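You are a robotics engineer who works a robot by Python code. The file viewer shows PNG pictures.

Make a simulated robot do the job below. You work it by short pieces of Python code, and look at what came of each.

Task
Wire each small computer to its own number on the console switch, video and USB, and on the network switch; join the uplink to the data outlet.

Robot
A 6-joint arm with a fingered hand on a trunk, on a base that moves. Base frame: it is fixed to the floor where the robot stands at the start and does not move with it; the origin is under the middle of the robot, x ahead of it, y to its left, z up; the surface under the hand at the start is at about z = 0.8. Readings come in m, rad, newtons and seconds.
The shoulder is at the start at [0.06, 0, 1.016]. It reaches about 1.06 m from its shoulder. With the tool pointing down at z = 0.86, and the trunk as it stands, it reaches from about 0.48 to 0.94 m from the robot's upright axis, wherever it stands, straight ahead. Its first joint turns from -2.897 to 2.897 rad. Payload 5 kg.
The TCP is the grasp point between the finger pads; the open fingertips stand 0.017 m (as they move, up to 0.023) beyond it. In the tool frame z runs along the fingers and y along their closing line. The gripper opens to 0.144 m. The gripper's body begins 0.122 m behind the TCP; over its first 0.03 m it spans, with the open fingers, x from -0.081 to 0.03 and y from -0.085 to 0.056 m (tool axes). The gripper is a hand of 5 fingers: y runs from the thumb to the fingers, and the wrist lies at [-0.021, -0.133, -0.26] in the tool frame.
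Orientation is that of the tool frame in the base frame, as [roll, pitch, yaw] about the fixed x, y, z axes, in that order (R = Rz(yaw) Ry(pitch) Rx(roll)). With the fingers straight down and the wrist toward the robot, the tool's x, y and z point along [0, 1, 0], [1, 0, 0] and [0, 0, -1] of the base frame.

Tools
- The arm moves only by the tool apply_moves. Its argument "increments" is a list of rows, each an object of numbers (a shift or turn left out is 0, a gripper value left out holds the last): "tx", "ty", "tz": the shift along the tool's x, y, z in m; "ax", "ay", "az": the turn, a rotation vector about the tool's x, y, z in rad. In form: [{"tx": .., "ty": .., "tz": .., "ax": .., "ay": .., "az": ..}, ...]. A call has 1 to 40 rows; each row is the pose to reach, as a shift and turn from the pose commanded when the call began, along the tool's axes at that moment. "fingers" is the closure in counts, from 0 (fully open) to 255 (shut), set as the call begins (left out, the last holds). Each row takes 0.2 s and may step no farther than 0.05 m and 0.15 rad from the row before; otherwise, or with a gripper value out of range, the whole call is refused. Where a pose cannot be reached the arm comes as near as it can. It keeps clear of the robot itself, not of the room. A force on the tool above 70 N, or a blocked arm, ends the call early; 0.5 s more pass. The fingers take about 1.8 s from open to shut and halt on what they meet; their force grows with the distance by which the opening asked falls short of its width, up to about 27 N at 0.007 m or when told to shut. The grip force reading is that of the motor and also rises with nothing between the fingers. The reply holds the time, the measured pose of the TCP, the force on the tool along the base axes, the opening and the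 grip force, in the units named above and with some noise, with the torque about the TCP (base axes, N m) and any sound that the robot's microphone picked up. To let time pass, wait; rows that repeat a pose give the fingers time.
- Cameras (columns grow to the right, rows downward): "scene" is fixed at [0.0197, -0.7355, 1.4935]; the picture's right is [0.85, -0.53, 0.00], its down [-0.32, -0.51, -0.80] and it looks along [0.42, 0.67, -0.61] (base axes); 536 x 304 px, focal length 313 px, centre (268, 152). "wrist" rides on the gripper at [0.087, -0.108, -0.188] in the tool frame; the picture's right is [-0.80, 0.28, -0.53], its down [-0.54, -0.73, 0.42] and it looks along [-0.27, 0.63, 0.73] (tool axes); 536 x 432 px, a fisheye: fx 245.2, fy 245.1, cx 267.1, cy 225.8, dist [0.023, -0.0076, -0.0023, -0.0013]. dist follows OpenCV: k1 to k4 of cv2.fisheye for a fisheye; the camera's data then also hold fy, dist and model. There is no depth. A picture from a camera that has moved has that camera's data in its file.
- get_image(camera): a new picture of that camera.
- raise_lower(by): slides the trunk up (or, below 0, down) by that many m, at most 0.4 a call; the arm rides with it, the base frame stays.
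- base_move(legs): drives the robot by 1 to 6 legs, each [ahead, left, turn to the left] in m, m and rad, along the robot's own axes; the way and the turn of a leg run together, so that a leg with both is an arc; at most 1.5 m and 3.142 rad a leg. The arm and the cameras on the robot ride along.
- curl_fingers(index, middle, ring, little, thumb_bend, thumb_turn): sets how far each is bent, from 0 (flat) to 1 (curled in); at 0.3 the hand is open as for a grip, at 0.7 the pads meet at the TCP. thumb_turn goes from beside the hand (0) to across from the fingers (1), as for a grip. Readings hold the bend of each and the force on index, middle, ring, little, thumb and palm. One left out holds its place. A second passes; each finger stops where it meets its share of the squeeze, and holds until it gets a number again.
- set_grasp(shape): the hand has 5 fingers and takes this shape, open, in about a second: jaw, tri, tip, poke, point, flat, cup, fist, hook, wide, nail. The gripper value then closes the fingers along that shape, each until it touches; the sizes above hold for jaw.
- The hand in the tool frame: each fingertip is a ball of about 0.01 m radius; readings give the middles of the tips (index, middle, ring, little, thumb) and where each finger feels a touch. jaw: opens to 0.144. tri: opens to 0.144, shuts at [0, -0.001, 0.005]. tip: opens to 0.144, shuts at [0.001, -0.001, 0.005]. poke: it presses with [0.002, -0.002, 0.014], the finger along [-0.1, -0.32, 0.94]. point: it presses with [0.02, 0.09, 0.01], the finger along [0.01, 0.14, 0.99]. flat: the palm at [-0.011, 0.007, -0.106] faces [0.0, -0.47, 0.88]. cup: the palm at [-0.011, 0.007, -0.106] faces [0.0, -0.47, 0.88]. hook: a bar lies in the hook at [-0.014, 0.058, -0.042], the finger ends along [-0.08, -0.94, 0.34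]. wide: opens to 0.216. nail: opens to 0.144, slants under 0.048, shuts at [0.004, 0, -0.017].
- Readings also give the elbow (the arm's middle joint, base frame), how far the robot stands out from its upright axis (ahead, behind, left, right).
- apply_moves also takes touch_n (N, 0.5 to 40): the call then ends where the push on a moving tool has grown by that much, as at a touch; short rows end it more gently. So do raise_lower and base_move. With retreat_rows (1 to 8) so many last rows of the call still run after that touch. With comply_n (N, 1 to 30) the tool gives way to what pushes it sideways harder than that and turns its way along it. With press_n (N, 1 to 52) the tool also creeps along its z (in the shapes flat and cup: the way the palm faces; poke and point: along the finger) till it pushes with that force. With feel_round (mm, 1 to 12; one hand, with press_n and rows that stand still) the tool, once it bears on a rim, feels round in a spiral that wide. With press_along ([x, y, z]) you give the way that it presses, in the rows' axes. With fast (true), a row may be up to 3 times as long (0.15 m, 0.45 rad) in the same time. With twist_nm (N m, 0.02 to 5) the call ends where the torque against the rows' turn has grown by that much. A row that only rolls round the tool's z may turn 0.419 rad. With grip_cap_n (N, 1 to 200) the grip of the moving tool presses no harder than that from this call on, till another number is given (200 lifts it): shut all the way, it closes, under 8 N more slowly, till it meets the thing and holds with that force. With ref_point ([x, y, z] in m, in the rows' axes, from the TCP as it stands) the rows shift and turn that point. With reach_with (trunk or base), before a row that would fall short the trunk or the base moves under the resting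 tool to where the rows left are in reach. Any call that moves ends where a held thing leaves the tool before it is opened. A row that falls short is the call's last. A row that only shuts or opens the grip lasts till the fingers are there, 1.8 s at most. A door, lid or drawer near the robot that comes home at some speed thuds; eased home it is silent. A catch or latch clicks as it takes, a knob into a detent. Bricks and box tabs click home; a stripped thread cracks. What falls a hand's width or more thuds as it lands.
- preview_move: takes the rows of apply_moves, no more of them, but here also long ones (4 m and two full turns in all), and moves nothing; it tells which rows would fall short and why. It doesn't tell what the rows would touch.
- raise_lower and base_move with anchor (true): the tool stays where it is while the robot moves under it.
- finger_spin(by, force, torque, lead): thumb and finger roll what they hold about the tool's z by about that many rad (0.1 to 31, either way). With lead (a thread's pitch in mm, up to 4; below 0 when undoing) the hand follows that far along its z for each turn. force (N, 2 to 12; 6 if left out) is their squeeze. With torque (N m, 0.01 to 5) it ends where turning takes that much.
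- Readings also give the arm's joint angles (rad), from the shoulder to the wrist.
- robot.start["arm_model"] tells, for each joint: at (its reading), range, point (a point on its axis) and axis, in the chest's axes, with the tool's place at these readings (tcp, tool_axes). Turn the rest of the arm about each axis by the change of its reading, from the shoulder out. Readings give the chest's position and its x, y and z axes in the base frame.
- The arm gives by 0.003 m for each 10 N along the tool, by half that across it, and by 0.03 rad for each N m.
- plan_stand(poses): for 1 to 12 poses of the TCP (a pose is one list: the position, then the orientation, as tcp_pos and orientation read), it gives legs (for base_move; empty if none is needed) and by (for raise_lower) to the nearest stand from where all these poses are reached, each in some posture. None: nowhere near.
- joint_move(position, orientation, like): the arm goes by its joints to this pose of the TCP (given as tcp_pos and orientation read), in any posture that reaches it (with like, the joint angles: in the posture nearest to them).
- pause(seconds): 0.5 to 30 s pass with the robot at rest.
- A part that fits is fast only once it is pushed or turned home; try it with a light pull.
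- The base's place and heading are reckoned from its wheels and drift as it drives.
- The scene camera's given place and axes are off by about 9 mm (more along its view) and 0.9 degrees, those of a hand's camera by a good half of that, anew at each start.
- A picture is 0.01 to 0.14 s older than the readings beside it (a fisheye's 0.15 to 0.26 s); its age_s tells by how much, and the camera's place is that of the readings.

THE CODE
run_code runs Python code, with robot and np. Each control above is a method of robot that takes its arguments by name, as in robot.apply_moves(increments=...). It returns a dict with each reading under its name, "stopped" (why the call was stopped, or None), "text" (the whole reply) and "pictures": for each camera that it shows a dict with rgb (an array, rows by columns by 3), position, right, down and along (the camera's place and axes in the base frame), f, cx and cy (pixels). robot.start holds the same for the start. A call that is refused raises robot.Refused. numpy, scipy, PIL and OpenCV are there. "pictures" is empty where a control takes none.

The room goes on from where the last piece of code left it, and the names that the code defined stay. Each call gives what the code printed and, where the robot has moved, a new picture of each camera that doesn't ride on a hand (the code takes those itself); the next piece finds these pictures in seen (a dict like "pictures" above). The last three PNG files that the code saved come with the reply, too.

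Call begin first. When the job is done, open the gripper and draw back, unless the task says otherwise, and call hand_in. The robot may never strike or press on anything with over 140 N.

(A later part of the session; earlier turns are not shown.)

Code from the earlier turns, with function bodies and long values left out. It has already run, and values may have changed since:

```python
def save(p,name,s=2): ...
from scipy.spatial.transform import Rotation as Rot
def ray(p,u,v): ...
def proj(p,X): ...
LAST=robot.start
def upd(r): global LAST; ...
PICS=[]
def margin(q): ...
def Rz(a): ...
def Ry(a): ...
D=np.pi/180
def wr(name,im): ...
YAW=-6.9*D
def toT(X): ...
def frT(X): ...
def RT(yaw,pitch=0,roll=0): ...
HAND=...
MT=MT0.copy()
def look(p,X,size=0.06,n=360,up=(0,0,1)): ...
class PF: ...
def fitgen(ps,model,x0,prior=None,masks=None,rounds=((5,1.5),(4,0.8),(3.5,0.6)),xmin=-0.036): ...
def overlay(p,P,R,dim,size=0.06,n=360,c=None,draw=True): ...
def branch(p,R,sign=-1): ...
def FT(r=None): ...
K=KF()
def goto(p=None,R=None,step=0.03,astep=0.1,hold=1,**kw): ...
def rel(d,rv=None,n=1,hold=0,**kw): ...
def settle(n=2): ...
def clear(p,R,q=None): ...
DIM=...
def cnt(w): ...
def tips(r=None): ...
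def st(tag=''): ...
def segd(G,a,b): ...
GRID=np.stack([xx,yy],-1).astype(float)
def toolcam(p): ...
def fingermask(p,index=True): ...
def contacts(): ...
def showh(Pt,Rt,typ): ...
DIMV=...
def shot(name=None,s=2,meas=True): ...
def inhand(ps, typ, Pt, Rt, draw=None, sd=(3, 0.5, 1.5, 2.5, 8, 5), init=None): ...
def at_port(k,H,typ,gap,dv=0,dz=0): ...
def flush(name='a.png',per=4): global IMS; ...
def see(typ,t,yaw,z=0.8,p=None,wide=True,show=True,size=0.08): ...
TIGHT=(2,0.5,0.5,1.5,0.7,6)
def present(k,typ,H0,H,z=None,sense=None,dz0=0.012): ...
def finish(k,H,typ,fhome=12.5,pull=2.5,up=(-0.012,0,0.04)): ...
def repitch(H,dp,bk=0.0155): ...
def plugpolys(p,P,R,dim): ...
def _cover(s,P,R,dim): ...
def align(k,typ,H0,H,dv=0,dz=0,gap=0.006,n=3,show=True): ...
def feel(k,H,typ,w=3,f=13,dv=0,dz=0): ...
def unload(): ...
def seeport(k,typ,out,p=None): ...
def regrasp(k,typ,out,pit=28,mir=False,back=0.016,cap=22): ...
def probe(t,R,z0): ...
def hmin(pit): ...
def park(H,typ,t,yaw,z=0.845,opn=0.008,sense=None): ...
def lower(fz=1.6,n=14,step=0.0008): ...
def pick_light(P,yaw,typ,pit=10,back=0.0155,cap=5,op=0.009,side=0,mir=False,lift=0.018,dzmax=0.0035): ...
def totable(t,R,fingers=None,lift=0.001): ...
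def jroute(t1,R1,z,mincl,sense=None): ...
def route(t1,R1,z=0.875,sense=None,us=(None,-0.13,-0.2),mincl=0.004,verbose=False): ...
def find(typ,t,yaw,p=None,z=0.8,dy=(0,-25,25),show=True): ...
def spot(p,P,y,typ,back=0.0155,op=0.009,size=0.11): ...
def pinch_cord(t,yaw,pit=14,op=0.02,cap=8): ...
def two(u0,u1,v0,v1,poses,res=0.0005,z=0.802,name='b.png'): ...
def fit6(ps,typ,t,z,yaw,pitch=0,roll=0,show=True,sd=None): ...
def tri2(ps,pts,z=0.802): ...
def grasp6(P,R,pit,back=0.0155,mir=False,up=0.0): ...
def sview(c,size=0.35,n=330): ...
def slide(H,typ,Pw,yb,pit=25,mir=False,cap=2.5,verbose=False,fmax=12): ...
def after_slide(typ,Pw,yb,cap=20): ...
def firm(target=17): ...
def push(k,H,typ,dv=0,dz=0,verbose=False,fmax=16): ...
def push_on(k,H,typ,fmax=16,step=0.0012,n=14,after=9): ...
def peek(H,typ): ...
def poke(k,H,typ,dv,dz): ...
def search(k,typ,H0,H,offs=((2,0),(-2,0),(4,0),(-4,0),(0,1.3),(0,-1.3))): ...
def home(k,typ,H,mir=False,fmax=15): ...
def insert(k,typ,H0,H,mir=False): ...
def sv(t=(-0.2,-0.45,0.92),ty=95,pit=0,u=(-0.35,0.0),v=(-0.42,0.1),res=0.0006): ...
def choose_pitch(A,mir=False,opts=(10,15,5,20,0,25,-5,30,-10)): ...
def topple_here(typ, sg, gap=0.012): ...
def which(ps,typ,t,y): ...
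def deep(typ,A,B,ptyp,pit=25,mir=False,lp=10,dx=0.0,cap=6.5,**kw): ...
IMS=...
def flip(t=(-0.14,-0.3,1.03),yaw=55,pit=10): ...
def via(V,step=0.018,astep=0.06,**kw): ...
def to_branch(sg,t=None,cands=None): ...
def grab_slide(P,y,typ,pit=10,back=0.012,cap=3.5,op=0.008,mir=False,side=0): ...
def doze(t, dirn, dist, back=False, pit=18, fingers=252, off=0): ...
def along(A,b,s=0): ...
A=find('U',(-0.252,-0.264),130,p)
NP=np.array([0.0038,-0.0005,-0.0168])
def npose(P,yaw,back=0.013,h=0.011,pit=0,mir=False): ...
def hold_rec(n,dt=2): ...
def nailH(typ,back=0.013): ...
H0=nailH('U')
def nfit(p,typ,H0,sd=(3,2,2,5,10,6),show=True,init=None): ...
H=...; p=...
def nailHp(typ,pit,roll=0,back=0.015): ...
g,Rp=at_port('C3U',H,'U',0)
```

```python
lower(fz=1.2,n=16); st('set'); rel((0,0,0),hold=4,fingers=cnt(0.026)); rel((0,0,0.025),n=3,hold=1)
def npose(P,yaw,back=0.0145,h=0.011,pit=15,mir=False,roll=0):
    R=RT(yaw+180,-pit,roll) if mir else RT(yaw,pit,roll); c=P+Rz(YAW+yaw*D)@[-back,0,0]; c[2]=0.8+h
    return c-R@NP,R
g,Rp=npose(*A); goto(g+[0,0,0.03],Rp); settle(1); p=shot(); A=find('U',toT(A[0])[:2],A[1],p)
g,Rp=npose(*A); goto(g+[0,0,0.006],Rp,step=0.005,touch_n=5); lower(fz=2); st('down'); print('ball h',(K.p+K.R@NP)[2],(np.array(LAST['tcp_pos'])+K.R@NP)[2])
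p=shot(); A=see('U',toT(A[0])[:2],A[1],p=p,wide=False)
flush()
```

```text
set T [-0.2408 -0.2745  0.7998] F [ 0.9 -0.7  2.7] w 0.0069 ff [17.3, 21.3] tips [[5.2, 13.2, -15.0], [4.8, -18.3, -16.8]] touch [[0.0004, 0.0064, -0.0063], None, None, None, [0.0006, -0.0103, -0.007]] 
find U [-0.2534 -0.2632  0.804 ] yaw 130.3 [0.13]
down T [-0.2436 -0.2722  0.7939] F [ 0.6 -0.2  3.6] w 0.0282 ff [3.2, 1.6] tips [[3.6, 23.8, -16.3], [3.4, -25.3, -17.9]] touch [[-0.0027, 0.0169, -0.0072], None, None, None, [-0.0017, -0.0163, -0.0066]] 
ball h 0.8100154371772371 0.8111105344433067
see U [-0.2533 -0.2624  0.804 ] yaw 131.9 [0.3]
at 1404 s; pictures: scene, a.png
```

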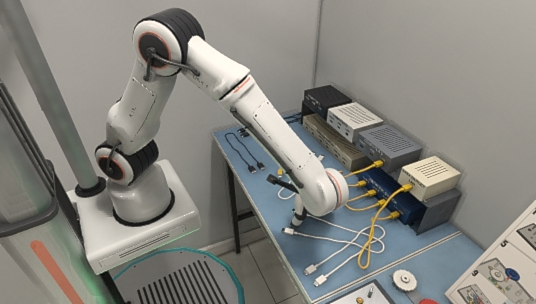

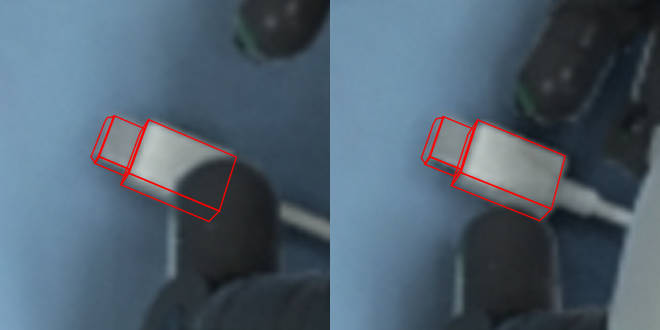

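```python
def rc(tag=''):
    c=contacts(); t=tips(); print(tag,'w',LAST['width'],'ff',LAST['finger forces'][0],LAST['finger forces'][4],'F',np.round(FT(),1),None if c is None else np.round((np.array(c)-t)*1e3,1).tolist(),np.round(t*1e3,1).tolist())
rel((0,0,0),hold=4,fingers=255,grip_cap_n=5,meas=False); rc('5')
rel((0,0,0),hold=4,fingers=255,grip_cap_n=10,meas=False); rc('10')
rel((0,0,0),hold=4,fingers=255,grip_cap_n=20,meas=False); rc('20')
for i in range(8):
    if FT()[2]<1.0: break
    rel((0,0,0.0008),hold=2,meas=False); rc('up')
p=shot(); P,y=see('U',toT(A[0])[:2],A[1],p=p,wide=False,size=0.06)
H0=(K.R.T@(P-K.p),K.R.T@Rz(YAW+y*D)); showh(*H0,'U')
rel((0,0,0.016),n=3,hold=1); rc('lift'); p=shot(); H=nfit(p,'U',H0); showh(*H,'U')
hold_rec(3,2); p=shot(); H=nfit(p,'U',H0); showh(*H,'U'); flush()
```

```text
5 w 0.0119 ff 3.4 5.6 F [-0.2 -0.1  3.5] [[0.0, -8.6, 2.0], [-1.7, 9.3, 6.5]] [[3.9, 14.4, -16.7], [2.3, -19.2, -18.6]]
10 w 0.0095 ff 8.1 9.7 F [-0.3 -0.2  3.7] [[-1.9, -7.0, 3.5], [-1.2, 7.7, 5.9]] [[4.1, 12.8, -15.7], [2.5, -18.0, -18.2]]
20 w 0.0084 ff 18.7 20.8 F [-0.3 -0.3  4. ] [[-4.0, -6.7, 5.5], [-3.1, 7.4, 7.8]] [[4.1, 12.8, -15.7], [2.5, -18.0, -18.2]]
up w 0.0084 ff 17.2 17.9 F [0.1 0.  2.8] [[-4.4, -7.3, 4.5], [-3.1, 8.2, 7.9]] [[5.1, 13.5, -15.0], [2.5, -18.0, -18.2]]
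up w 0.0085 ff 9.1 9.1 F [-0.3  0.1  0.1] [[-1.9, -7.1, 4.3], [-3.2, 9.2, 5.9]] [[3.6, 12.9, -16.2], [3.9, -19.2, -17.9]]
see U [-0.2548 -0.2634  0.804 ] yaw 121.6 [0.37]
  nose [25.2 -0.4 -3.1] roll 0.1 yaw -8.8 pitch 15.0 contacts in plug [[-12.7, -10.3, 3.7], [-17.3, 5.3, 3.6]]
lift w 0.0088 ff 8.1 7.6 F [0.5 0.7 0.3] [[-0.8, -6.6, 3.1], [-1.4, 8.7, 4.9]] [[3.6, 12.9, -16.2], [3.9, -19.2, -17.9]]
nfit [ 1.3  2.4 -1.1] [ -0.4 -12.1  -7.3] [0.31]
  nose [26.7 -0.1 -6.1] roll -3.0 yaw -15.8 pitch 2.5 contacts in plug [[-11.8, -12.6, 4.8], [-18.0, 2.5, 6.0]]
1414 w 0.0088 ff 8.2 7.6 [[-0.7, -7.2, 3.5], [-2.1, 9.0, 4.6]] [[3.6, 12.9, -16.2], [3.9, -19.2, -17.9]]
1416 w 0.0088 ff 8.1 7.6 [[-0.6, -7.0, 3.4], [-1.9, 9.2, 5.0]] [[3.6, 12.9, -16.2], [3.9, -19.2, -17.9]]
1418 w 0.0088 ff 8.2 7.6 [[-0.5, -7.1, 3.4], [-1.5, 8.6, 4.5]] [[3.6, 12.9, -16.2], [3.9, -19.2, -17.9]]
nfit [ 1.3  2.4 -1.2] [ -0.8 -12.   -7.7] [0.28]
  nose [26.6  0.1 -6. ] roll -3.4 yaw -16.1 pitch 2.6 contacts in plug [[-11.9, -12.6, 5.7], [-17.7, 2.4, 6.0]]
at 1418 s; pictures: scene, a.png
```

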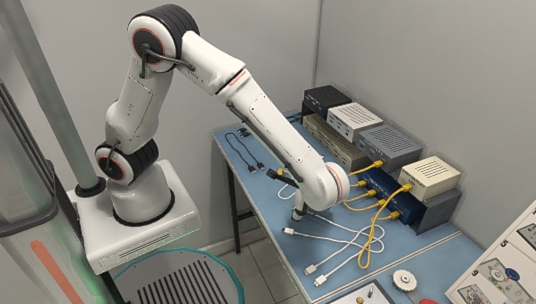

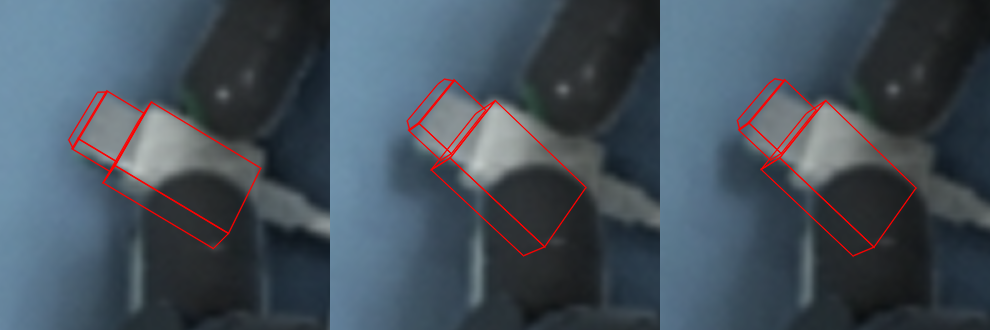

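```python
Hn=nailH('U',0.0145)
def pitched(H,a,bk=0.0145): 
    R=H[1]@Ry(a*D); return H[0]-H[1][:,0]*bk+R[:,0]*bk,R
for a in (-40,-25,-10,0,15):
    Hh=nfit(p,'U',pitched(Hn,a),sd=(3,1.5,2,6,10,4)); showh(*Hh,'U')
IMS.append(overlay(toolcam(p),*Hh,DIMV['U'],size=0.06,n=330,draw=False)); flush(per=3)
```

```text
nfit [ 2.  -0.7  3.2] [-0.3  9.3 -3.6] [0.27]
  nose [ 23.2   0.  -25.9] roll 0.0 yaw -3.6 pitch -30.7 contacts in plug [[-13.8, -7.6, -0.6], [-16.3, 8.4, -0.2]]
nfit [-4.1  3.  -1.9] [-2.7 -2.3  1.6] [0.25]
  nose [ 21.8  -5.6 -17. ] roll -2.7 yaw 1.6 pitch -27.3 contacts in plug [[-9.2, -11.5, 4.8], [-10.3, 4.6, 5.8]]
nfit [-2.1  1.9 -0.1] [13.6  6.4  0.6] [0.35]
  nose [ 25.1  -4.4 -11.2] roll 13.5 yaw 1.3 pitch -3.8 contacts in plug [[-12.7, -8.8, 6.0], [-13.8, 6.7, 1.8]]
nfit [-2.4  1.6 -0.3] [14.2 -2.5  1.6] [0.35]
  nose [ 24.9  -4.  -10.4] roll 14.2 yaw 1.3 pitch -2.7 contacts in plug [[-12.4, -8.4, 6.3], [-13.6, 7.2, 1.9]]
nfit [-2.3  1.4 -1.1] [ 12.2 -17.    2.2] [0.35]
  nose [24.7 -3.5 -9.5] roll 12.4 yaw 0.3 pitch -2.1 contacts in plug [[-12.1, -8.2, 6.7], [-13.6, 7.4, 2.8]]
at 1418 s; pictures: a.png
```

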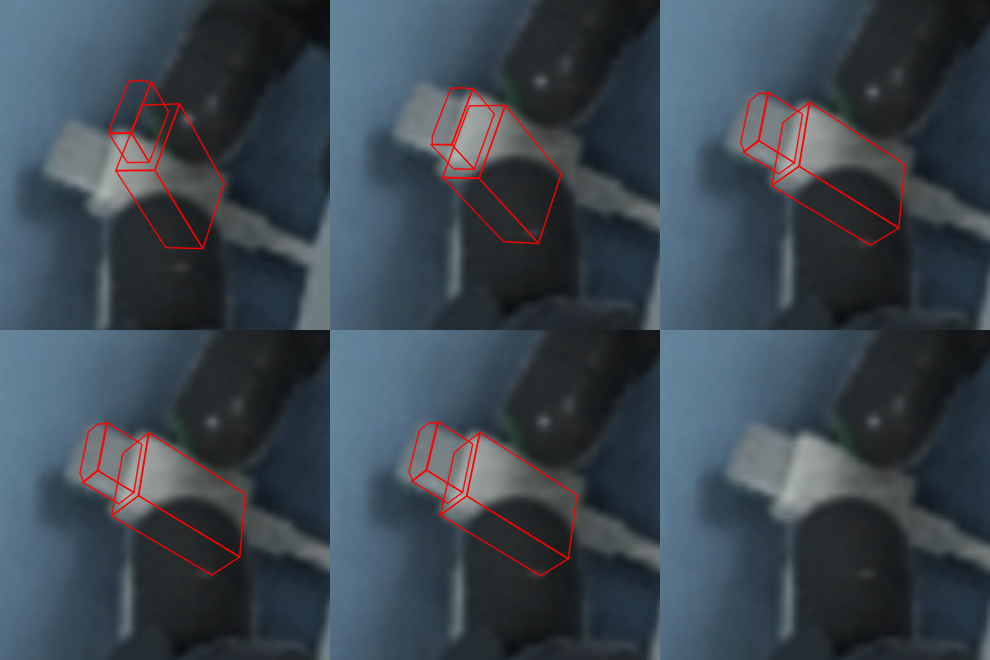

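```python
PF.res0=PF.res
def _res(s,P,R,dim,full=False):
    C=s.cover(P,R,dim); bg=1-C.sum(1,keepdims=True); x,y=s.xy.T; Q=np.c_[x,y,x*x,y*y,x*y]
    bd=C[:,:6].sum(1,keepdims=True)+C[:,12:13]
    A=np.c_[C,bg,bg*Q,bd*Q]; Aw=A*s.wt[:,None]
    H=Aw.T@Aw+np.diag([1e-3]*19+[0.3,0.3,1,1,1])
    for i,j,l in [(0,k,0.15) for k in range(1,6)]+[(6,k,0.05) for k in range(7,12)]+[(0,12,0.3)]: H[i,i]+=l;H[j,j]+=l;H[i,j]-=l;H[j,i]-=l
    co=np.linalg.solve(H,Aw.T@(s.y*s.wt[:,None])); r=A@co-s.y
    if full: return r,A@co
    return (r*s.wt[:,None]).ravel()
PF.res=_res
for a in (-10,5,15,25):
    Hh=nfit(p,'U',pitched(Hn,a),sd=(3,1.5,2,6,10,4)); showh(*Hh,'U')
p=shot()
for a in (-10,5,15,25):
    Hh=nfit(p,'U',pitched(Hn,a),sd=(3,1.5,2,6,10,4)); showh(*Hh,'U')
flush()
```

```text
nfit [-1.2  1.6  0.6] [-5.3 18.8  3.2] [0.1]
  nose [25.7 -4.4 -7.4] roll -5.7 yaw 2.3 pitch 8.9 contacts in plug [[-14.3, -9.8, 1.7], [-15.1, 6.3, 2.6]]
nfit [-1.8  1.1  0.2] [-5.4  5.8  1.8] [0.1]
  nose [25.1 -3.7 -6. ] roll -5.5 yaw 1.5 pitch 10.8 contacts in plug [[-13.9, -9.4, 2.4], [-14.9, 6.7, 3.2]]
nfit [-1.8  1.3  0.7] [-5.3 -3.6  1.3] [0.1]
  nose [25.2 -3.8 -6.1] roll -5.2 yaw 1.5 pitch 11.5 contacts in plug [[-14.0, -9.5, 2.1], [-15.0, 6.6, 2.8]]
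nfit [-1.9  0.9  0.3] [ -5.4 -12.8   0.6] [0.1]
  nose [24.9 -3.4 -5.4] roll -5.3 yaw 1.2 pitch 12.3 contacts in plug [[-13.9, -9.3, 2.5], [-14.9, 6.9, 3.2]]
nfit [-1.3  1.   0.3] [ 3.1 19.  -0. ] [0.14]
  nose [25.7 -3.2 -7. ] roll 3.0 yaw 0.5 pitch 9.0 contacts in plug [[-14.4, -8.2, 3.1], [-14.9, 7.4, 1.7]]
nfit [-1.6  1.4  0.7] [-5.3  5.5  1.9] [0.11]
  nose [25.4 -4.  -6.6] roll -5.4 yaw 1.6 pitch 10.6 contacts in plug [[-14.4, -9.0, 1.7], [-14.6, 6.7, 2.5]]
nfit [-1.7  1.1  0.1] [-6.2 -4.   0.8] [0.11]
  nose [25.2 -3.4 -5.6] roll -6.2 yaw 1.0 pitch 11.0 contacts in plug [[-14.3, -8.7, 2.4], [-14.6, 7.0, 3.4]]
nfit [-2.   0.8  0.1] [ -5.5 -12.4   0.4] [0.11]
  nose [24.8 -3.2 -5. ] roll -5.4 yaw 1.0 pitch 12.6 contacts in plug [[-14.1, -8.4, 2.5], [-14.4, 7.3, 3.4]]
at 1419 s; pictures: scene, a.png
```

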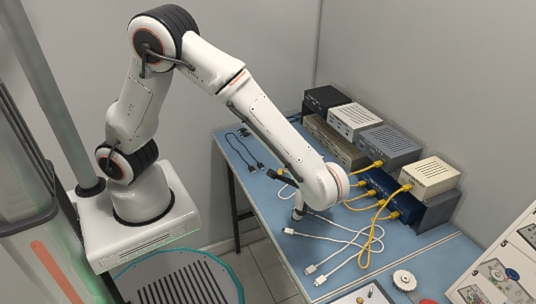

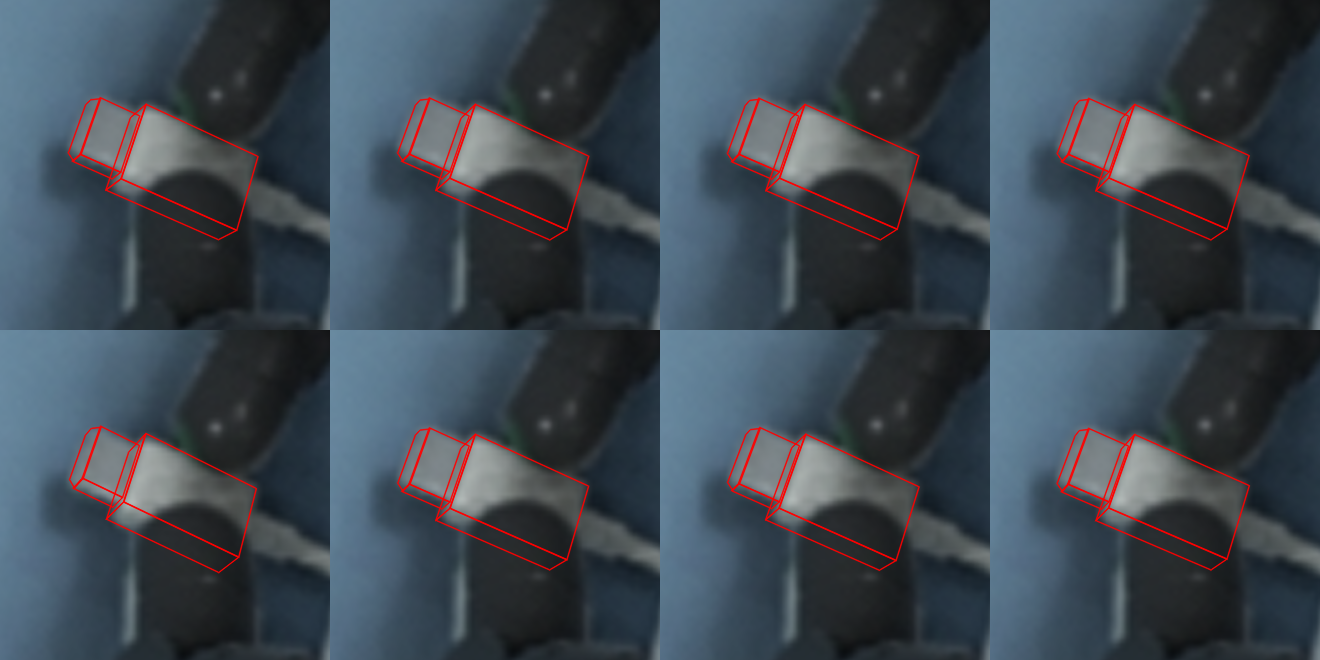

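```python
rel((0,0,-0.008),hold=1)
for kw in (dict(fingers=255,grip_cap_n=14),dict(fingers=255,grip_cap_n=20),dict(fingers=255,grip_cap_n=200)):
    rel((0,0,0),hold=4,**kw); rc(str(kw)); hold_rec(2,2)
    if contacts() is None or LAST['finger forces'][0]>15: break
p=shot(); H=nfit(p,'U',pitched(Hn,13),sd=(3,1.5,2,6,10,4)); showh(*H,'U'); flush()
```

```text
{'fingers': 255, 'grip_cap_n': 14} w 0.0081 ff 5.6 6.0 F [ 0.  -0.1 -0.4] [[-3.2, -7.5, 5.5], [-4.0, 8.8, 8.2]] [[5.0, 13.0, -15.5], [3.9, -19.2, -17.9]]
1422 w 0.0081 ff 5.6 5.8 [[-3.8, -7.0, 6.7], [-3.0, 10.0, 9.5]] [[5.0, 13.0, -15.5], [3.9, -19.2, -17.9]]
1424 w 0.0081 ff 5.5 5.8 [[-3.4, -6.8, 7.1], [-3.5, 9.3, 8.1]] [[5.0, 13.0, -15.5], [3.9, -19.2, -17.9]]
{'fingers': 255, 'grip_cap_n': 20} w 0.0084 ff 7.9 8.2 F [ 0.   0.3 -0.3] [[-4.4, -7.4, 8.3], [-3.8, 9.9, 8.8]] [[4.3, 13.0, -16.4], [3.9, -19.2, -17.9]]
1428 w 0.0084 ff 7.9 8.3 [[-4.2, -6.6, 8.9], [-4.1, 9.5, 8.6]] [[4.3, 13.0, -16.4], [3.9, -19.2, -17.9]]
1430 w 0.0084 ff 7.9 8.3 [[-4.8, -7.3, 8.3], [-4.0, 9.3, 9.5]] [[4.3, 13.0, -16.4], [3.9, -19.2, -17.9]]
{'fingers': 255, 'grip_cap_n': 200} w 0.0074 ff 10.6 11.8 F [-0.1 -0.1 -0.3] [[-5.4, -7.8, 8.0], [-4.3, 8.6, 8.5]] [[4.8, 13.5, -15.3], [4.1, -18.3, -16.9]]
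1433 w 0.0074 ff 10.5 11.8 [[-5.3, -6.8, 8.4], [-3.8, 8.1, 9.0]] [[4.8, 13.5, -15.3], [4.1, -18.3, -16.9]]
1435 w 0.0074 ff 10.5 11.8 [[-5.5, -7.3, 9.0], [-4.3, 7.6, 8.5]] [[4.8, 13.5, -15.3], [4.1, -18.3, -16.9]]
nfit [-2.6  1.  -1.3] [ 9.  -4.5  4.1] [0.26]
  nose [24.2 -4.4 -5.5] roll 9.2 yaw 3.8 pitch 8.2 contacts in plug [[-16.2, -9.0, -0.6], [-15.5, 6.9, -1.8]]
at 1435 s; pictures: scene, a.png
```

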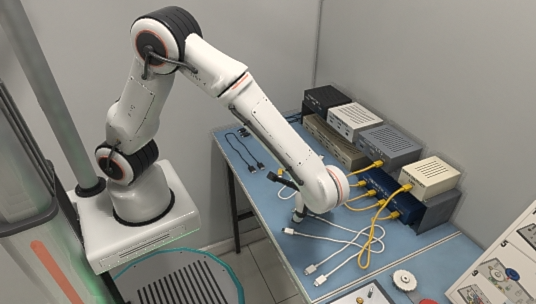

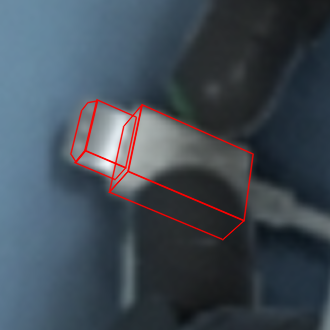

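```python
def nfirm(target=16,n=8):
    for i in range(n):
        if contacts() is None: raise RuntimeError('lost')
        if min(LAST['finger forces'][0],LAST['finger forces'][4])>target: break
        rel((0,0,0),hold=5,fingers=255,grip_cap_n=(22,21)[i%2]); rc('firm')
nfirm()
rec=[]
for i in range(22):
    rel((0,0,-0.0007),hold=2,meas=False); rec.append(((K.p+K.R@NP)[2]-0.8,(np.array(LAST['tcp_pos'])+K.R@NP)[2]-0.8,FT()[2]/1e3))
    if FT()[2]>3.5: break
print(np.round(np.array(rec)*1e3,1).tolist()); rc()
p=shot(); Hh=nfit(p,'U',pitched(Hn,13),sd=(3,1.5,2,6,10,4)); showh(*Hh,'U')
P,y=see('U',toT(A[0])[:2],A[1],p=p,wide=False,size=0.06); H0=(p['R'].T@(P-p['tcp']),p['R'].T@Rz(YAW+y*D)); showh(*H0,'U')
rel((0,0,0.006),n=3,hold=2); rc(); p=shot(); H=nfit(p,'U',H0,sd=(2,1,1,3,5,3)); showh(*H,'U'); flush()
```

```text
firm w 0.0071 ff 9.3 10.8 F [ 0. -0. -0.] [[-6.0, -6.2, 7.8], [-4.8, 8.7, 9.6]] [[4.4, 13.0, -14.9], [4.1, -18.3, -16.9]]
firm w 0.0071 ff 9.2 10.7 F [-0.1  0.1 -0. ] [[-5.8, -6.6, 7.5], [-3.7, 8.6, 9.1]] [[4.4, 13.0, -14.9], [4.1, -18.3, -16.9]]
firm w 0.0071 ff 9.3 10.8 F [ 0.   0.2 -0.3] [[-4.8, -7.0, 6.6], [-4.1, 7.6, 8.2]] [[4.4, 13.0, -14.9], [4.1, -18.3, -16.9]]
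firm w 0.0071 ff 9.3 10.7 F [-0.4 -0.  -0. ] [[-5.4, -7.0, 6.6], [-4.6, 8.4, 8.8]] [[4.4, 13.0, -14.9], [4.1, -18.3, -16.9]]
firm w 0.0071 ff 9.2 10.6 F [-0.1  0.1 -0.1] [[-5.5, -7.6, 7.2], [-3.8, 7.7, 8.5]] [[4.4, 13.0, -14.9], [4.1, -18.3, -16.9]]
firm w 0.0071 ff 9.2 10.8 F [-0.2 -0.  -0.2] [[-4.9, -6.8, 7.0], [-4.5, 8.1, 9.2]] [[4.4, 13.0, -14.9], [4.1, -18.3, -16.9]]
firm w 0.0071 ff 9.3 10.8 F [-0.3 -0.1  0.1] [[-5.7, -6.6, 7.0], [-4.4, 8.5, 8.9]] [[4.4, 13.0, -14.9], [4.1, -18.3, -16.9]]
firm w 0.0071 ff 9.3 10.6 F [ 0.1 -0.2 -0.2] [[-5.4, -6.5, 7.3], [-4.3, 8.9, 8.6]] [[4.4, 13.0, -14.9], [4.1, -18.3, -16.9]]
[[18.5, 17.7, -0.5], [17.8, 17.8, -0.1], [17.1, 18.4, -0.4], [16.4, 16.1, -0.3], [15.7, 15.9, -0.3], [15.0, 16.1, -0.4], [14.3, 15.8, 1.2], [13.6, 15.7, 1.9], [12.9, 14.6, 3.6]]
 w 0.0076 ff 17.4 19.4 F [ 0.4 -0.6  3.6] [[-4.9, -7.3, 8.5], [-4.6, 8.4, 9.7]] [[4.4, 13.0, -14.9], [4.0, -18.6, -17.8]]
nfit [-2.9  0.8 -0.5] [15.5 -4.3  4.3] [0.18]
  nose [24.  -4.1 -6.4] roll 15.7 yaw 3.7 pitch 8.1 contacts in plug [[-16.6, -9.3, -0.6], [-15.8, 6.1, -3.6]]
see U [-0.2535 -0.2642  0.804 ] yaw 132.3 [0.2]
  nose [22.4 -1.6 -0.9] roll 0.2 yaw 1.9 pitch 15.1 contacts in plug [[-15.5, -7.2, -0.3], [-15.4, 8.6, 0.9]]
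 w 0.0064 ff 8.0 9.2 F [ 0.  -0.1  0.5] [[-4.7, -6.8, 6.5], [-3.3, 7.8, 8.9]] [[4.6, 12.9, -14.8], [3.5, -18.1, -16.9]]
nfit [ 0.4  0.6 -0.3] [ 0.1 -4.8  3.2] [0.25]
  nose [23.  -3.4 -2.2] roll 0.6 yaw 5.1 pitch 10.3 contacts in plug [[-15.1, -7.8, 1.5], [-14.0, 8.7, 1.8]]
at 1454 s; pictures: scene, a.png
```

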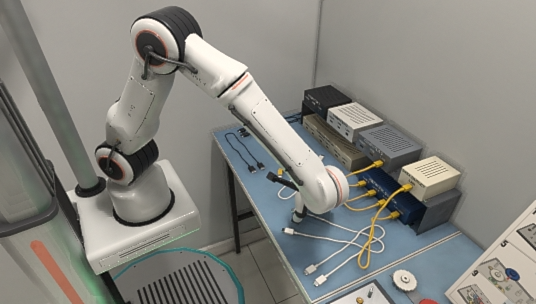

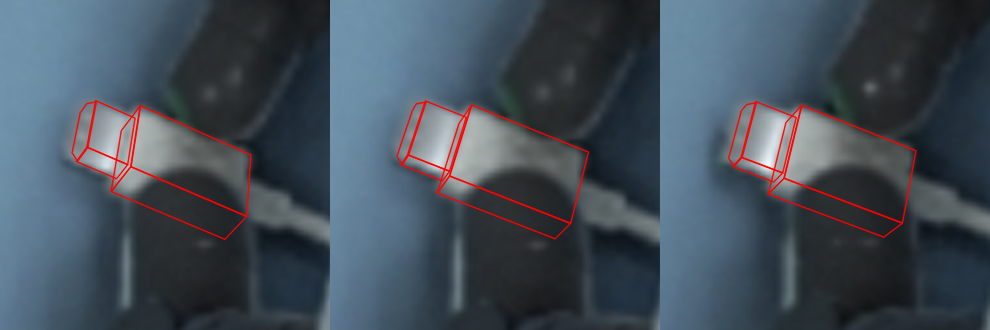

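```python
fingermask0=fingermask
def fingermask(p,index=True):
    m=fingermask0(p,index); ti,tt=p['tips'][[0,4]]
    if tt[2]<-0.008:
        q=toolcam(p)
        for a_,b_,r1,r2 in [(tt,tt+[0,-0.035,-0.008],0.0112,0.0125),(tt+[0.001,0,0.007],tt+[0.001,-0.03,0.004],0.008,0.008),(ti,ti+[0,0.022,-0.016],0.0095,0.011)]:
            d,t=segd(GRID,proj(q,a_),proj(q,b_)); m|=d<(r1/np.linalg.norm(a_-MT)*(1-t)+r2/np.linalg.norm(b_-MT)*t)*245+0.5
    return m
try:
    H=H0; rel((0,0,0.03),n=4,hold=1); rc()
    H=present('KU3','U',H0,H,z=0.88,sense=-1); rc(); save(PICS[-1],'b.png')
finally: flush()
```

```text
w 0.0061 ff 7.9 8.4 F [-0.   0.1 -0.3] [[-4.2, -6.6, 6.0], [-3.9, 8.7, 9.5]] [[4.9, 12.1, -15.1], [3.6, -18.2, -17.1]]
at KU3 T [-0.0513 -0.15    0.8252] F [1.  0.  0.3] w 0.0039 ff [9.5, 9.5] tips [[5.3, 11.2, -14.7], [3.6, -18.2, -17.1]] touch [[-0.0009, 0.0061, -0.0072], None, None, None, [-0.0028, -0.0101, -0.0063]] 
  nose [19.8 -2.9 -1.5] roll 0.3 yaw 0.1 pitch 15.1 contacts in plug [[-12.2, -7.0, 0.9], [-12.5, 7.6, -1.5]]
 w 0.004 ff 9.2 9.9 F [ 0.3 -0.  -0.1] [[-5.7, -6.5, 9.0], [-5.4, 7.7, 10.0]] [[5.3, 10.6, -16.9], [4.1, -18.2, -15.7]]
at 1470 s; pictures: scene, b.png, a.png
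```

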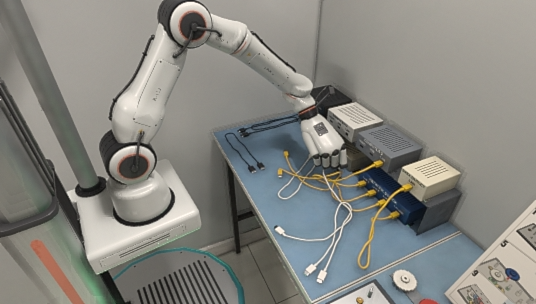

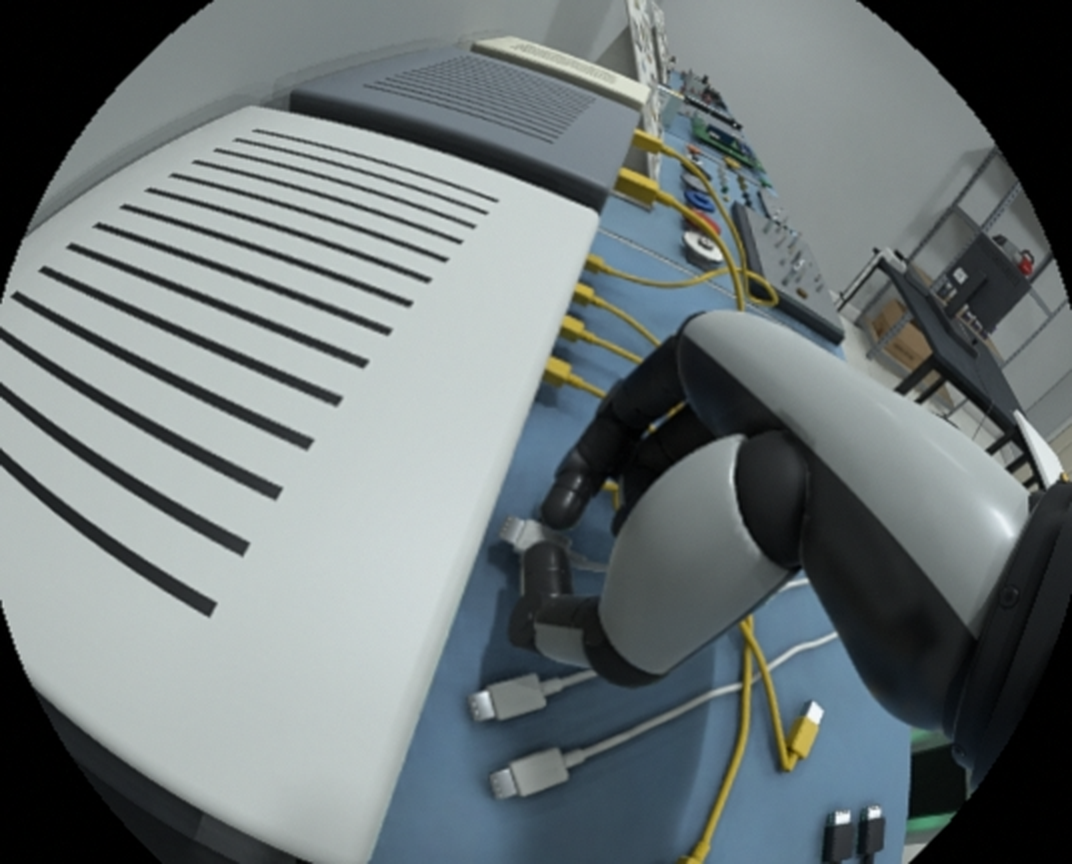

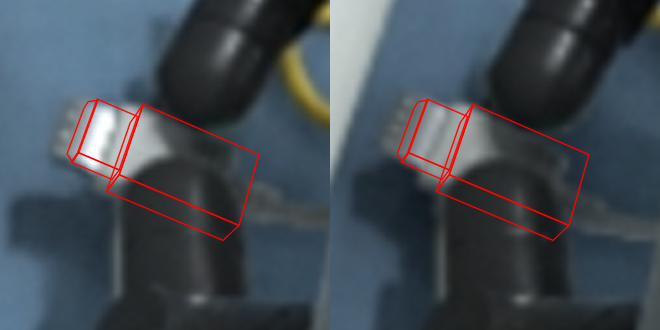

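```python
def pivot(n=3):
    c=[]
    for i in range(n): rel((0,0,0),hold=1,meas=False); c.append(np.mean(contacts(),0))
    return np.mean(c,0)
def level(typ,t,yaw,pit=25,f=3.5,mir=False,back=0.0155,z0=0.816,show=True):
    # press the nail-held plug flat on the bench with its shoulder at t; returns its pose in the tool
    pv=pivot(); R=RT(yaw+180,-pit) if mir else RT(yaw,pit); c=frT((t[0],t[1],z0))-Rz(YAW+yaw*D)@[back,0,0]
    goto(c-R@pv,R,step=0.008,astep=0.05,touch_n=5); settle(1); rec=[]
    for i in range(26):
        rel((0,0,-0.0009),hold=2,meas=False); rec.append((round(((K.p+K.R@pv)[2]-0.8)*1e3,1),round(float(FT()[2]),1)))
        if FT()[2]>f: break
    print('level',[(float(a),b) for a,b in rec if b>0.5]); rc()
    for i in range(4):
        rel((0,0,0.0006),hold=2,meas=False)
        if FT()[2]<1.3: break
    p=shot(); c=toT(K.p+K.R@pv)[:2]+back*np.array([np.cos(yaw*D),np.sin(yaw*D)])
    P,y=see(typ,c,yaw,p=p,wide=True,size=0.06,show=show); H0=(K.R.T@(P-K.p-[0,0,FT()[2]/2200]),K.R.T@Rz(YAW+y*D)); showh(*H0,typ); return H0
try:
    H0=level('U',(-0.04,-0.15),0); save(PICS[-1],'b.png')
    rel((0,0,0.015),n=4,hold=1); rc(); shot(); H=inhand([PICS[-1]],'U',*H0,IMS,sd=TIGHT); showh(*H,'U')
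finally: flush()
```

```text
level [(5.9, 1.7), (5.0, 2.1), (4.1, 3.9)]
 w 0.0029 ff 20.9 19.4 F [ 0.2 -1.1  3.9] [[-4.6, -6.5, 7.5], [-4.2, 6.8, 10.8]] [[5.0, 11.6, -14.7], [1.5, -17.1, -15.6]]
see U [-0.0426 -0.1509  0.804 ] yaw 1.4 [0.48]
  nose [18.1 -2.8  5.6] roll -0.1 yaw 1.3 pitch 24.7 contacts in plug [[-13.3, -6.6, 3.6], [-14.4, 7.6, 0.2]]
 w 0.0021 ff 11.3 11.6 F [ 0.  -0.3  1.1] [[-6.2, -6.4, 8.2], [-4.0, 7.2, 10.2]] [[5.0, 11.6, -14.7], [1.5, -17.1, -15.6]]
  nose [16.9 -1.3  5. ] roll -0.1 yaw -2.8 pitch 24.7 contacts in plug [[-11.7, -7.0, 4.0], [-13.8, 7.7, 0.7]]
at 1491 s; pictures: scene, b.png, a.png
```

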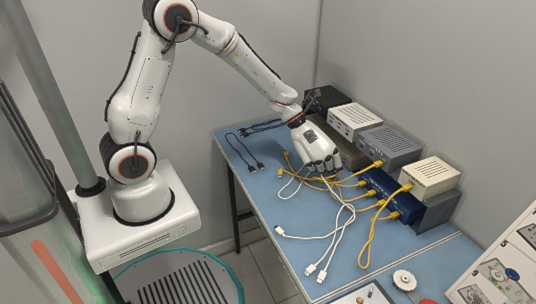

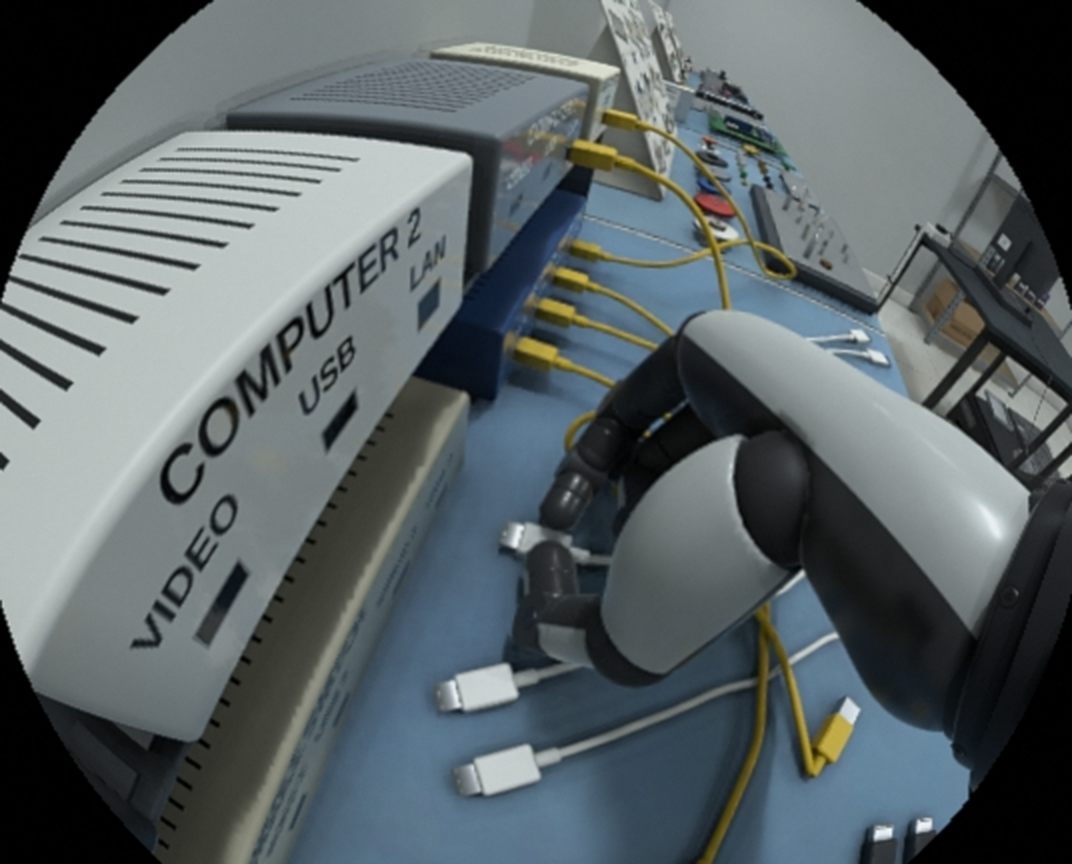

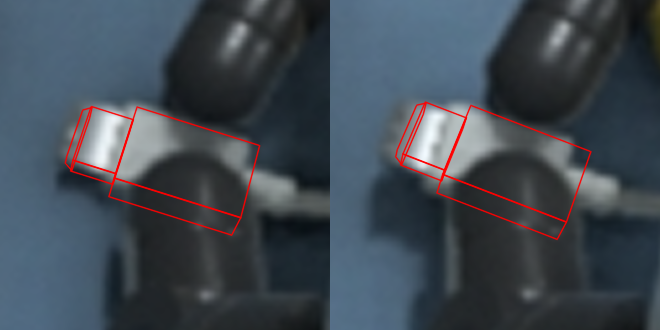

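```python
p=PICS[-2]; p2=PICS[-1]
def zoom(p,X,size=0.05,n=440): return overlay(p,X+[0.008,0,0],np.eye(3),DIMV['U'],size=size,n=n,draw=False)
Wa=find('U',(-0.038,-0.072),32,p,show=False); Wb=find('U',(-0.056,-0.042),32,p,show=False)
Xh=p['tcp']+p['R']@(H0[0]-H0[1][:,0]*0.008)
L=[zoom(p,Xh),zoom(p2,p2['tcp']+p2['R']@(H0[0]-H0[1][:,0]*0.008)),zoom(p,Wa[0]-Rz(YAW+Wa[1]*D)@[0.008,0,0])]
L2=[overlay(p,Wa[0],Rz(YAW+Wa[1]*D),DIMV['U'],size=0.05,n=440),overlay(p,Wb[0],Rz(YAW+Wb[1]*D),DIMV['U'],size=0.05,n=440),zoom(p,Wb[0]-Rz(YAW+Wb[1]*D)@[0.008,0,0])]
wr('a.png',np.vstack([np.hstack(L),np.hstack(L2)]))
```

```text
find U [-0.0423 -0.079   0.804 ] yaw 33.9 [0.22]
find U [-0.0611 -0.0489  0.804 ] yaw 34.7 [0.2]
at 1491 s; pictures: a.png
```

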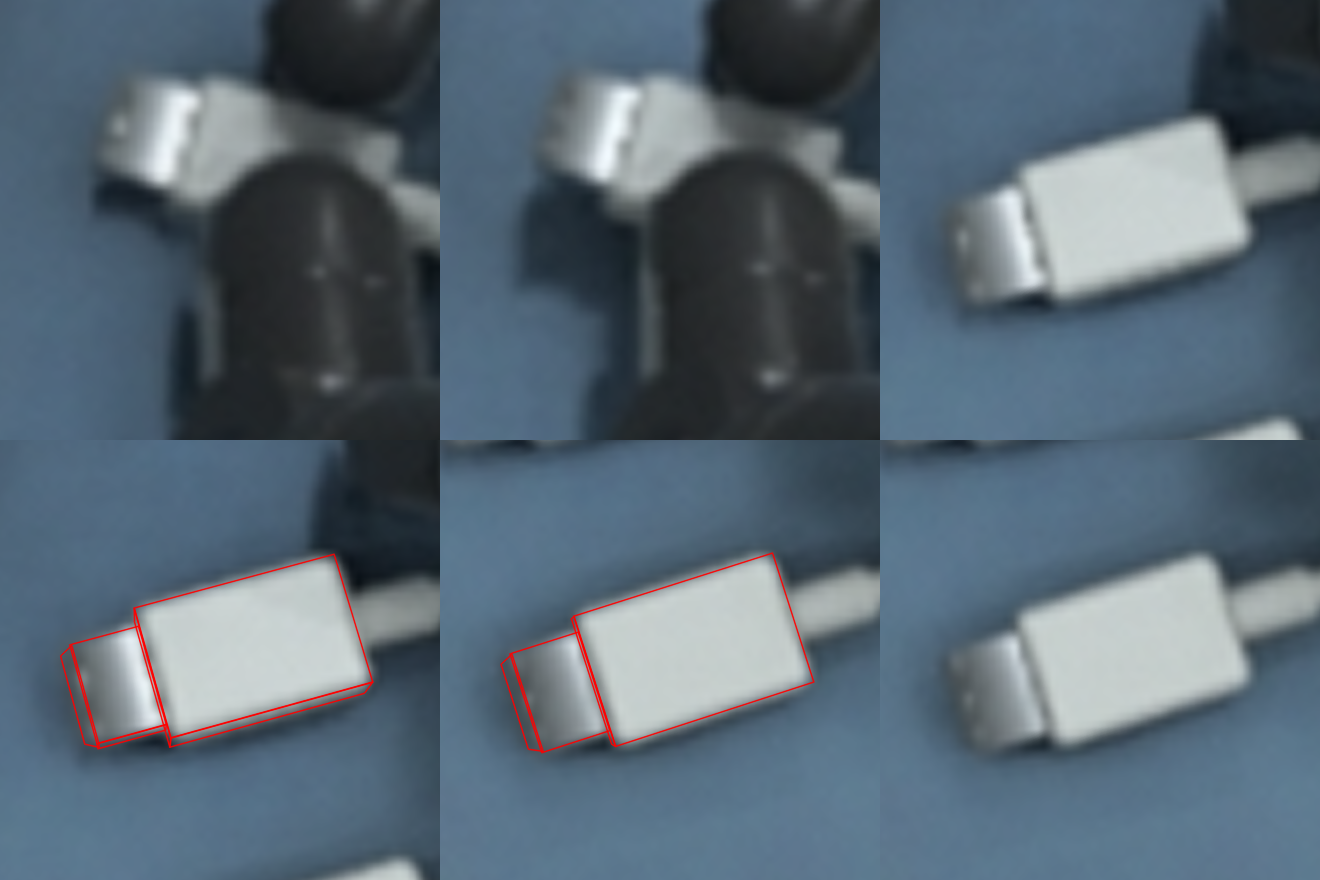

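```python
PF.init0=PF.__init__ if not hasattr(PF,'init0') else PF.init0
def _init(s,p,P,R,dim,**kw):
    PF.init0(s,p,P,R,dim,**kw); Lb,Wb,Hb,Ln,Wn,Hn=dim
    G1=np.stack(np.meshgrid(s.lo[0]+np.arange(s.w),s.lo[1]+np.arange(s.h)),-1).astype(float)[s.m]
    d=ray(p,G1[:,0],G1[:,1])@R; c=R.T@(p['position']-P)
    def on(z): return c+d*((z-c[2])/d[:,2])[:,None]
    def hat(x,kn): return np.stack([np.interp(x,kn,np.eye(len(kn))[i]) for i in range(len(kn))],1)
    sg=1 if c[2]>0 else -1; Xn=on(sg*Hn/2); Xb=on(sg*Hb/2)
    s.Bn=hat(Xn[:,0],np.linspace(0.001,Ln-0.001,5)); bx=hat(Xb[:,0],np.linspace(-Lb+0.002,-0.002,5)); by=hat(Xb[:,1],[-Wb/2+0.002,Wb/2-0.002]); s.Bb=(bx[:,:,None]*by[:,None,:]).reshape(len(bx),-1)
def _res(s,P,R,dim,full=False):
    C=s.cover(P,R,dim); bg=1-C.sum(1,keepdims=True); x,y=s.xy.T; Q=np.c_[x,y,x*x,y*y,x*y]
    A=np.c_[C,bg,bg*Q,C[:,:1]*s.Bb,C[:,6:7]*s.Bn]; Aw=A*s.wt[:,None]
    H=Aw.T@Aw+np.diag([1e-3]*19+[0.25]*10+[0.15]*5)
    for i,j,l in [(0,k,0.15) for k in range(1,6)]+[(6,k,0.05) for k in range(7,12)]+[(0,12,0.3)]: H[i,i]+=l;H[j,j]+=l;H[i,j]-=l;H[j,i]-=l
    co=np.linalg.solve(H,Aw.T@(s.y*s.wt[:,None])); r=A@co-s.y
    if full: return r,A@co
    return (r*s.wt[:,None]).ravel()
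PF.__init__=_init; PF.res=_res
Wa=find('U',(-0.042,-0.079),33,p); 
P,y=see('U',(-0.0426,-0.1509),1.4,p=p,wide=True,size=0.06); H0=(p['R'].T@(P-p['tcp']),p['R'].T@Rz(YAW+y*D)); showh(*H0,'U')
H=inhand([p2],'U',*H0,IMS,sd=TIGHT); showh(*H,'U')
H=nfit(p2,'U',H0,sd=(3,1,1,4,8,3)); showh(*H,'U')
for q in PICS[-4:-2]:
    Hh=nfit(q,'U',pitched(Hn,10),sd=(3,1.5,2,5,10,3)); showh(*Hh,'U')
flush(per=3)
```

```text
find U [-0.0423 -0.0789  0.804 ] yaw 33.9 [0.13]
see U [-0.0426 -0.1572  0.804 ] yaw 11.6 [0.26]
  nose [18.1  1.9  5.3] roll -0.1 yaw 11.5 pitch 24.7 contacts in plug [[-13.3, 1.7, 3.8], [-11.7, 16.5, 0.5]]
  nose [20.2 -2.8  5.9] roll -1.5 yaw 0.4 pitch 24.6 contacts in plug [[-15.4, -7.4, 3.2], [-16.7, 7.5, 0.4]]
nfit [ 2.   3.7 -1.5] [-4.4  4.9  0.9] [0.25]
  nose [17.7 -2.3  8.8] roll -5.5 yaw 12.1 pitch 29.8 contacts in plug [[-15.7, -2.4, 4.8], [-13.7, 12.6, 2.8]]
nfit [-1.6  3.4 -2.4] [-4.4 -2.8  2.2] [0.14]
  nose [25.1 -6.3 -4.6] roll -4.4 yaw 2.3 pitch 7.3 contacts in plug [[-17.1, -9.9, -1.2], [-18.8, 5.2, -2.8]]
nfit [-2.5  2.4 -3.1] [-7.1  0.3 -0.9] [0.1]
  nose [23.9 -4.1 -3. ] roll -7.1 yaw -0.9 pitch 10.3 contacts in plug [[-15.7, -9.1, -1.2], [-18.1, 5.9, -2.2]]
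at 1491 s; pictures: a.png
```

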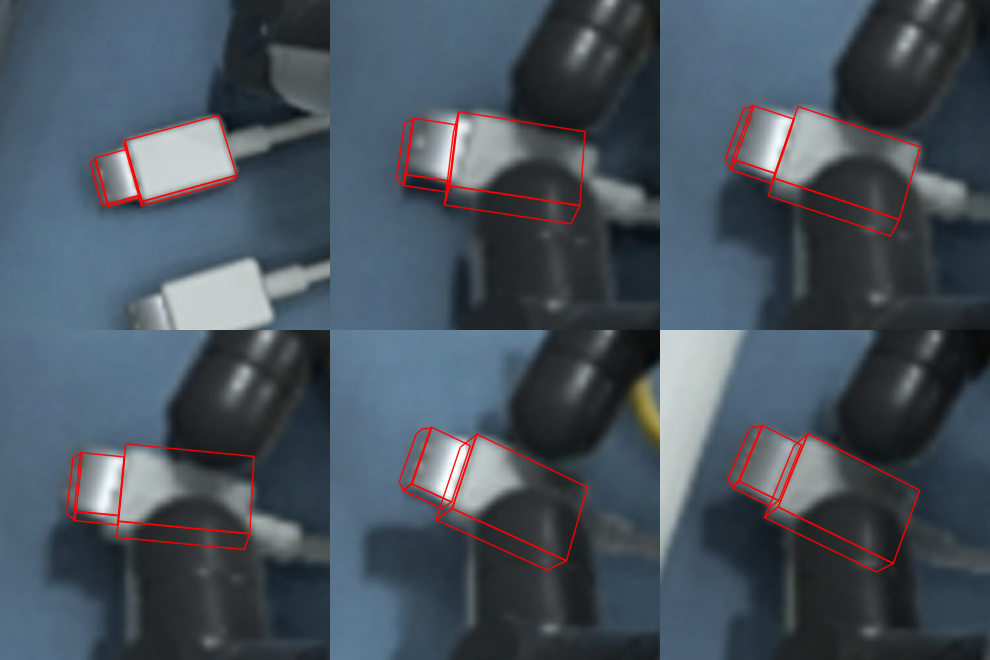

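```python
def _res(s,P,R,dim,full=False):
    C=s.cover(P,R,dim); bg=1-C.sum(1,keepdims=True); x,y=s.xy.T; Q=np.c_[x,y,x*x,y*y,x*y]
    A=np.c_[C,bg,bg*Q,C[:,:1]*s.Bb,C[:,6:7]*s.Bn]; Aw=A*s.wt[:,None]; k=40 if s.sig>2 else 8 if s.sig>1.3 else 2 if s.sig>1 else 1
    H=Aw.T@Aw+np.diag([1e-3]*19+[0.25*k]*10+[0.15*k]*5)
    for i,j,l in [(0,k,0.15) for k in range(1,6)]+[(6,k,0.05) for k in range(7,12)]+[(0,12,0.3)]: H[i,i]+=l;H[j,j]+=l;H[i,j]-=l;H[j,i]-=l
    co=np.linalg.solve(H,Aw.T@(s.y*s.wt[:,None])); r=A@co-s.y
    if full: return r,A@co
    return (r*s.wt[:,None]).ravel()
PF.res=_res
def flatfit(p,typ,pv,yaw,back=0.0155,show=True,z=0.8):
    Rb=Rz(YAW+yaw*D); c=p['tcp']+p['R']@pv; P=c+Rb@[back,0,0]; P[2]=z+DIM[typ][2]/2; Hh=(p['R'].T@(P-p['tcp']),p['R'].T@Rb)
    return inhand([p],typ,*Hh,IMS if show else None,sd=(3,0.6,0.3,0.5,0.5,4))
pv=np.mean(p['ct'],0); H0=flatfit(p,'U',pv,0); showh(*H0,'U')
H=inhand([p2],'U',*H0,IMS,sd=TIGHT); showh(*H,'U')
H=inhand([p2],'U',*H0,IMS,sd=(2,0.5,0.7,3,5,3)); showh(*H,'U')
shot(); H=inhand([PICS[-1]],'U',*H0,IMS,sd=(2,0.5,0.7,3,5,3)); showh(*H,'U'); rc(); flush()
```

```text
nose [20.2 -2.9  6.2] roll -0.3 yaw 1.1 pitch 24.7 contacts in plug [[-15.6, -7.2, 3.6], [-16.7, 7.7, 0.4]]
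  nose [20.3 -2.4  6.1] roll -1.5 yaw -0.1 pitch 24.7 contacts in plug [[-15.5, -7.2, 3.4], [-16.9, 7.6, 0.5]]
  nose [20.4 -2.7  5.7] roll -3.9 yaw 0.5 pitch 23.8 contacts in plug [[-15.5, -7.4, 3.0], [-16.8, 7.6, 0.8]]
  nose [20.3 -2.5  6. ] roll -3.9 yaw 0.4 pitch 24.2 contacts in plug [[-16.2, -8.0, 2.8], [-16.0, 7.2, 0.6]]
 w 0.0021 ff 11.4 11.6 F [-0.2  0.2 -0.3] [[-6.3, -6.1, 7.4], [-4.0, 7.6, 11.3]] [[5.0, 11.6, -14.7], [1.5, -17.1, -15.6]]
at 1492 s; pictures: scene, a.png
```

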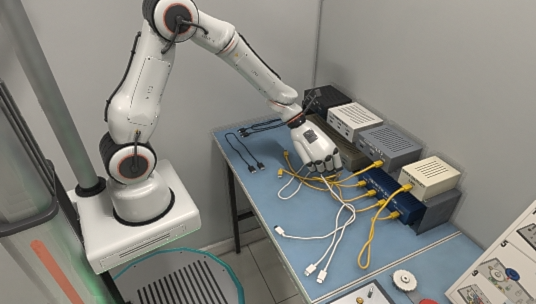

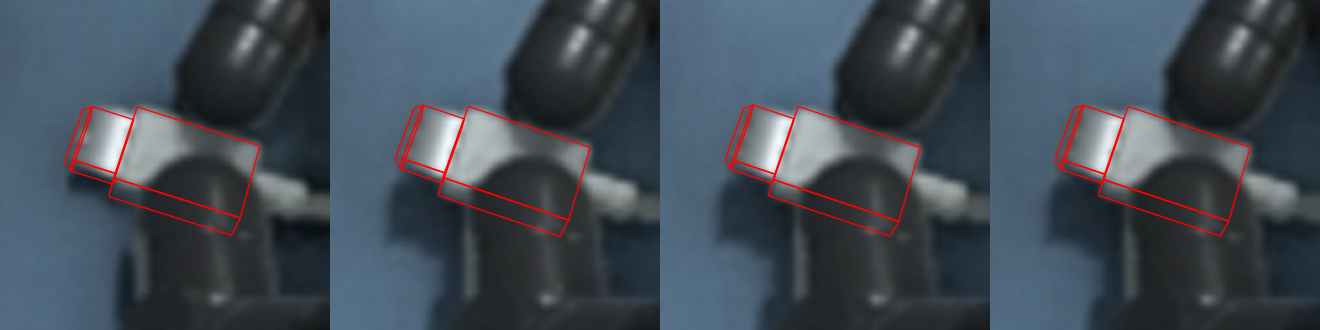

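```python
try:
    H=align('KU3','U',H0,H); save(PICS[-1],'b.png'); d=poke('KU3',H,'U',0.0002,0.0004); rc(); peek(H,'U')
finally: flush()
```

```text
nose [20.1 -2.6  6.1] roll -1.5 yaw 0.9 pitch 24.8 contacts in plug [[-14.8, -8.3, 1.3], [-16.2, 7.8, 0.9]]
poke 0.2 0.4 [[-0.9, 0.3, -0.3], [-3.2, -0.8, 0.5], [-5.5, -2.0, 0.2]] depth 2.0
 w 0.0014 ff 21.3 20.2 F [-5.5 -2.   0.2] [[-6.3, -5.0, 9.4], [-2.6, 6.9, 10.5]] [[5.3, 11.0, -14.9], [0.2, -17.0, -16.0]]
at 1501 s; pictures: scene, b.png, a.png
```

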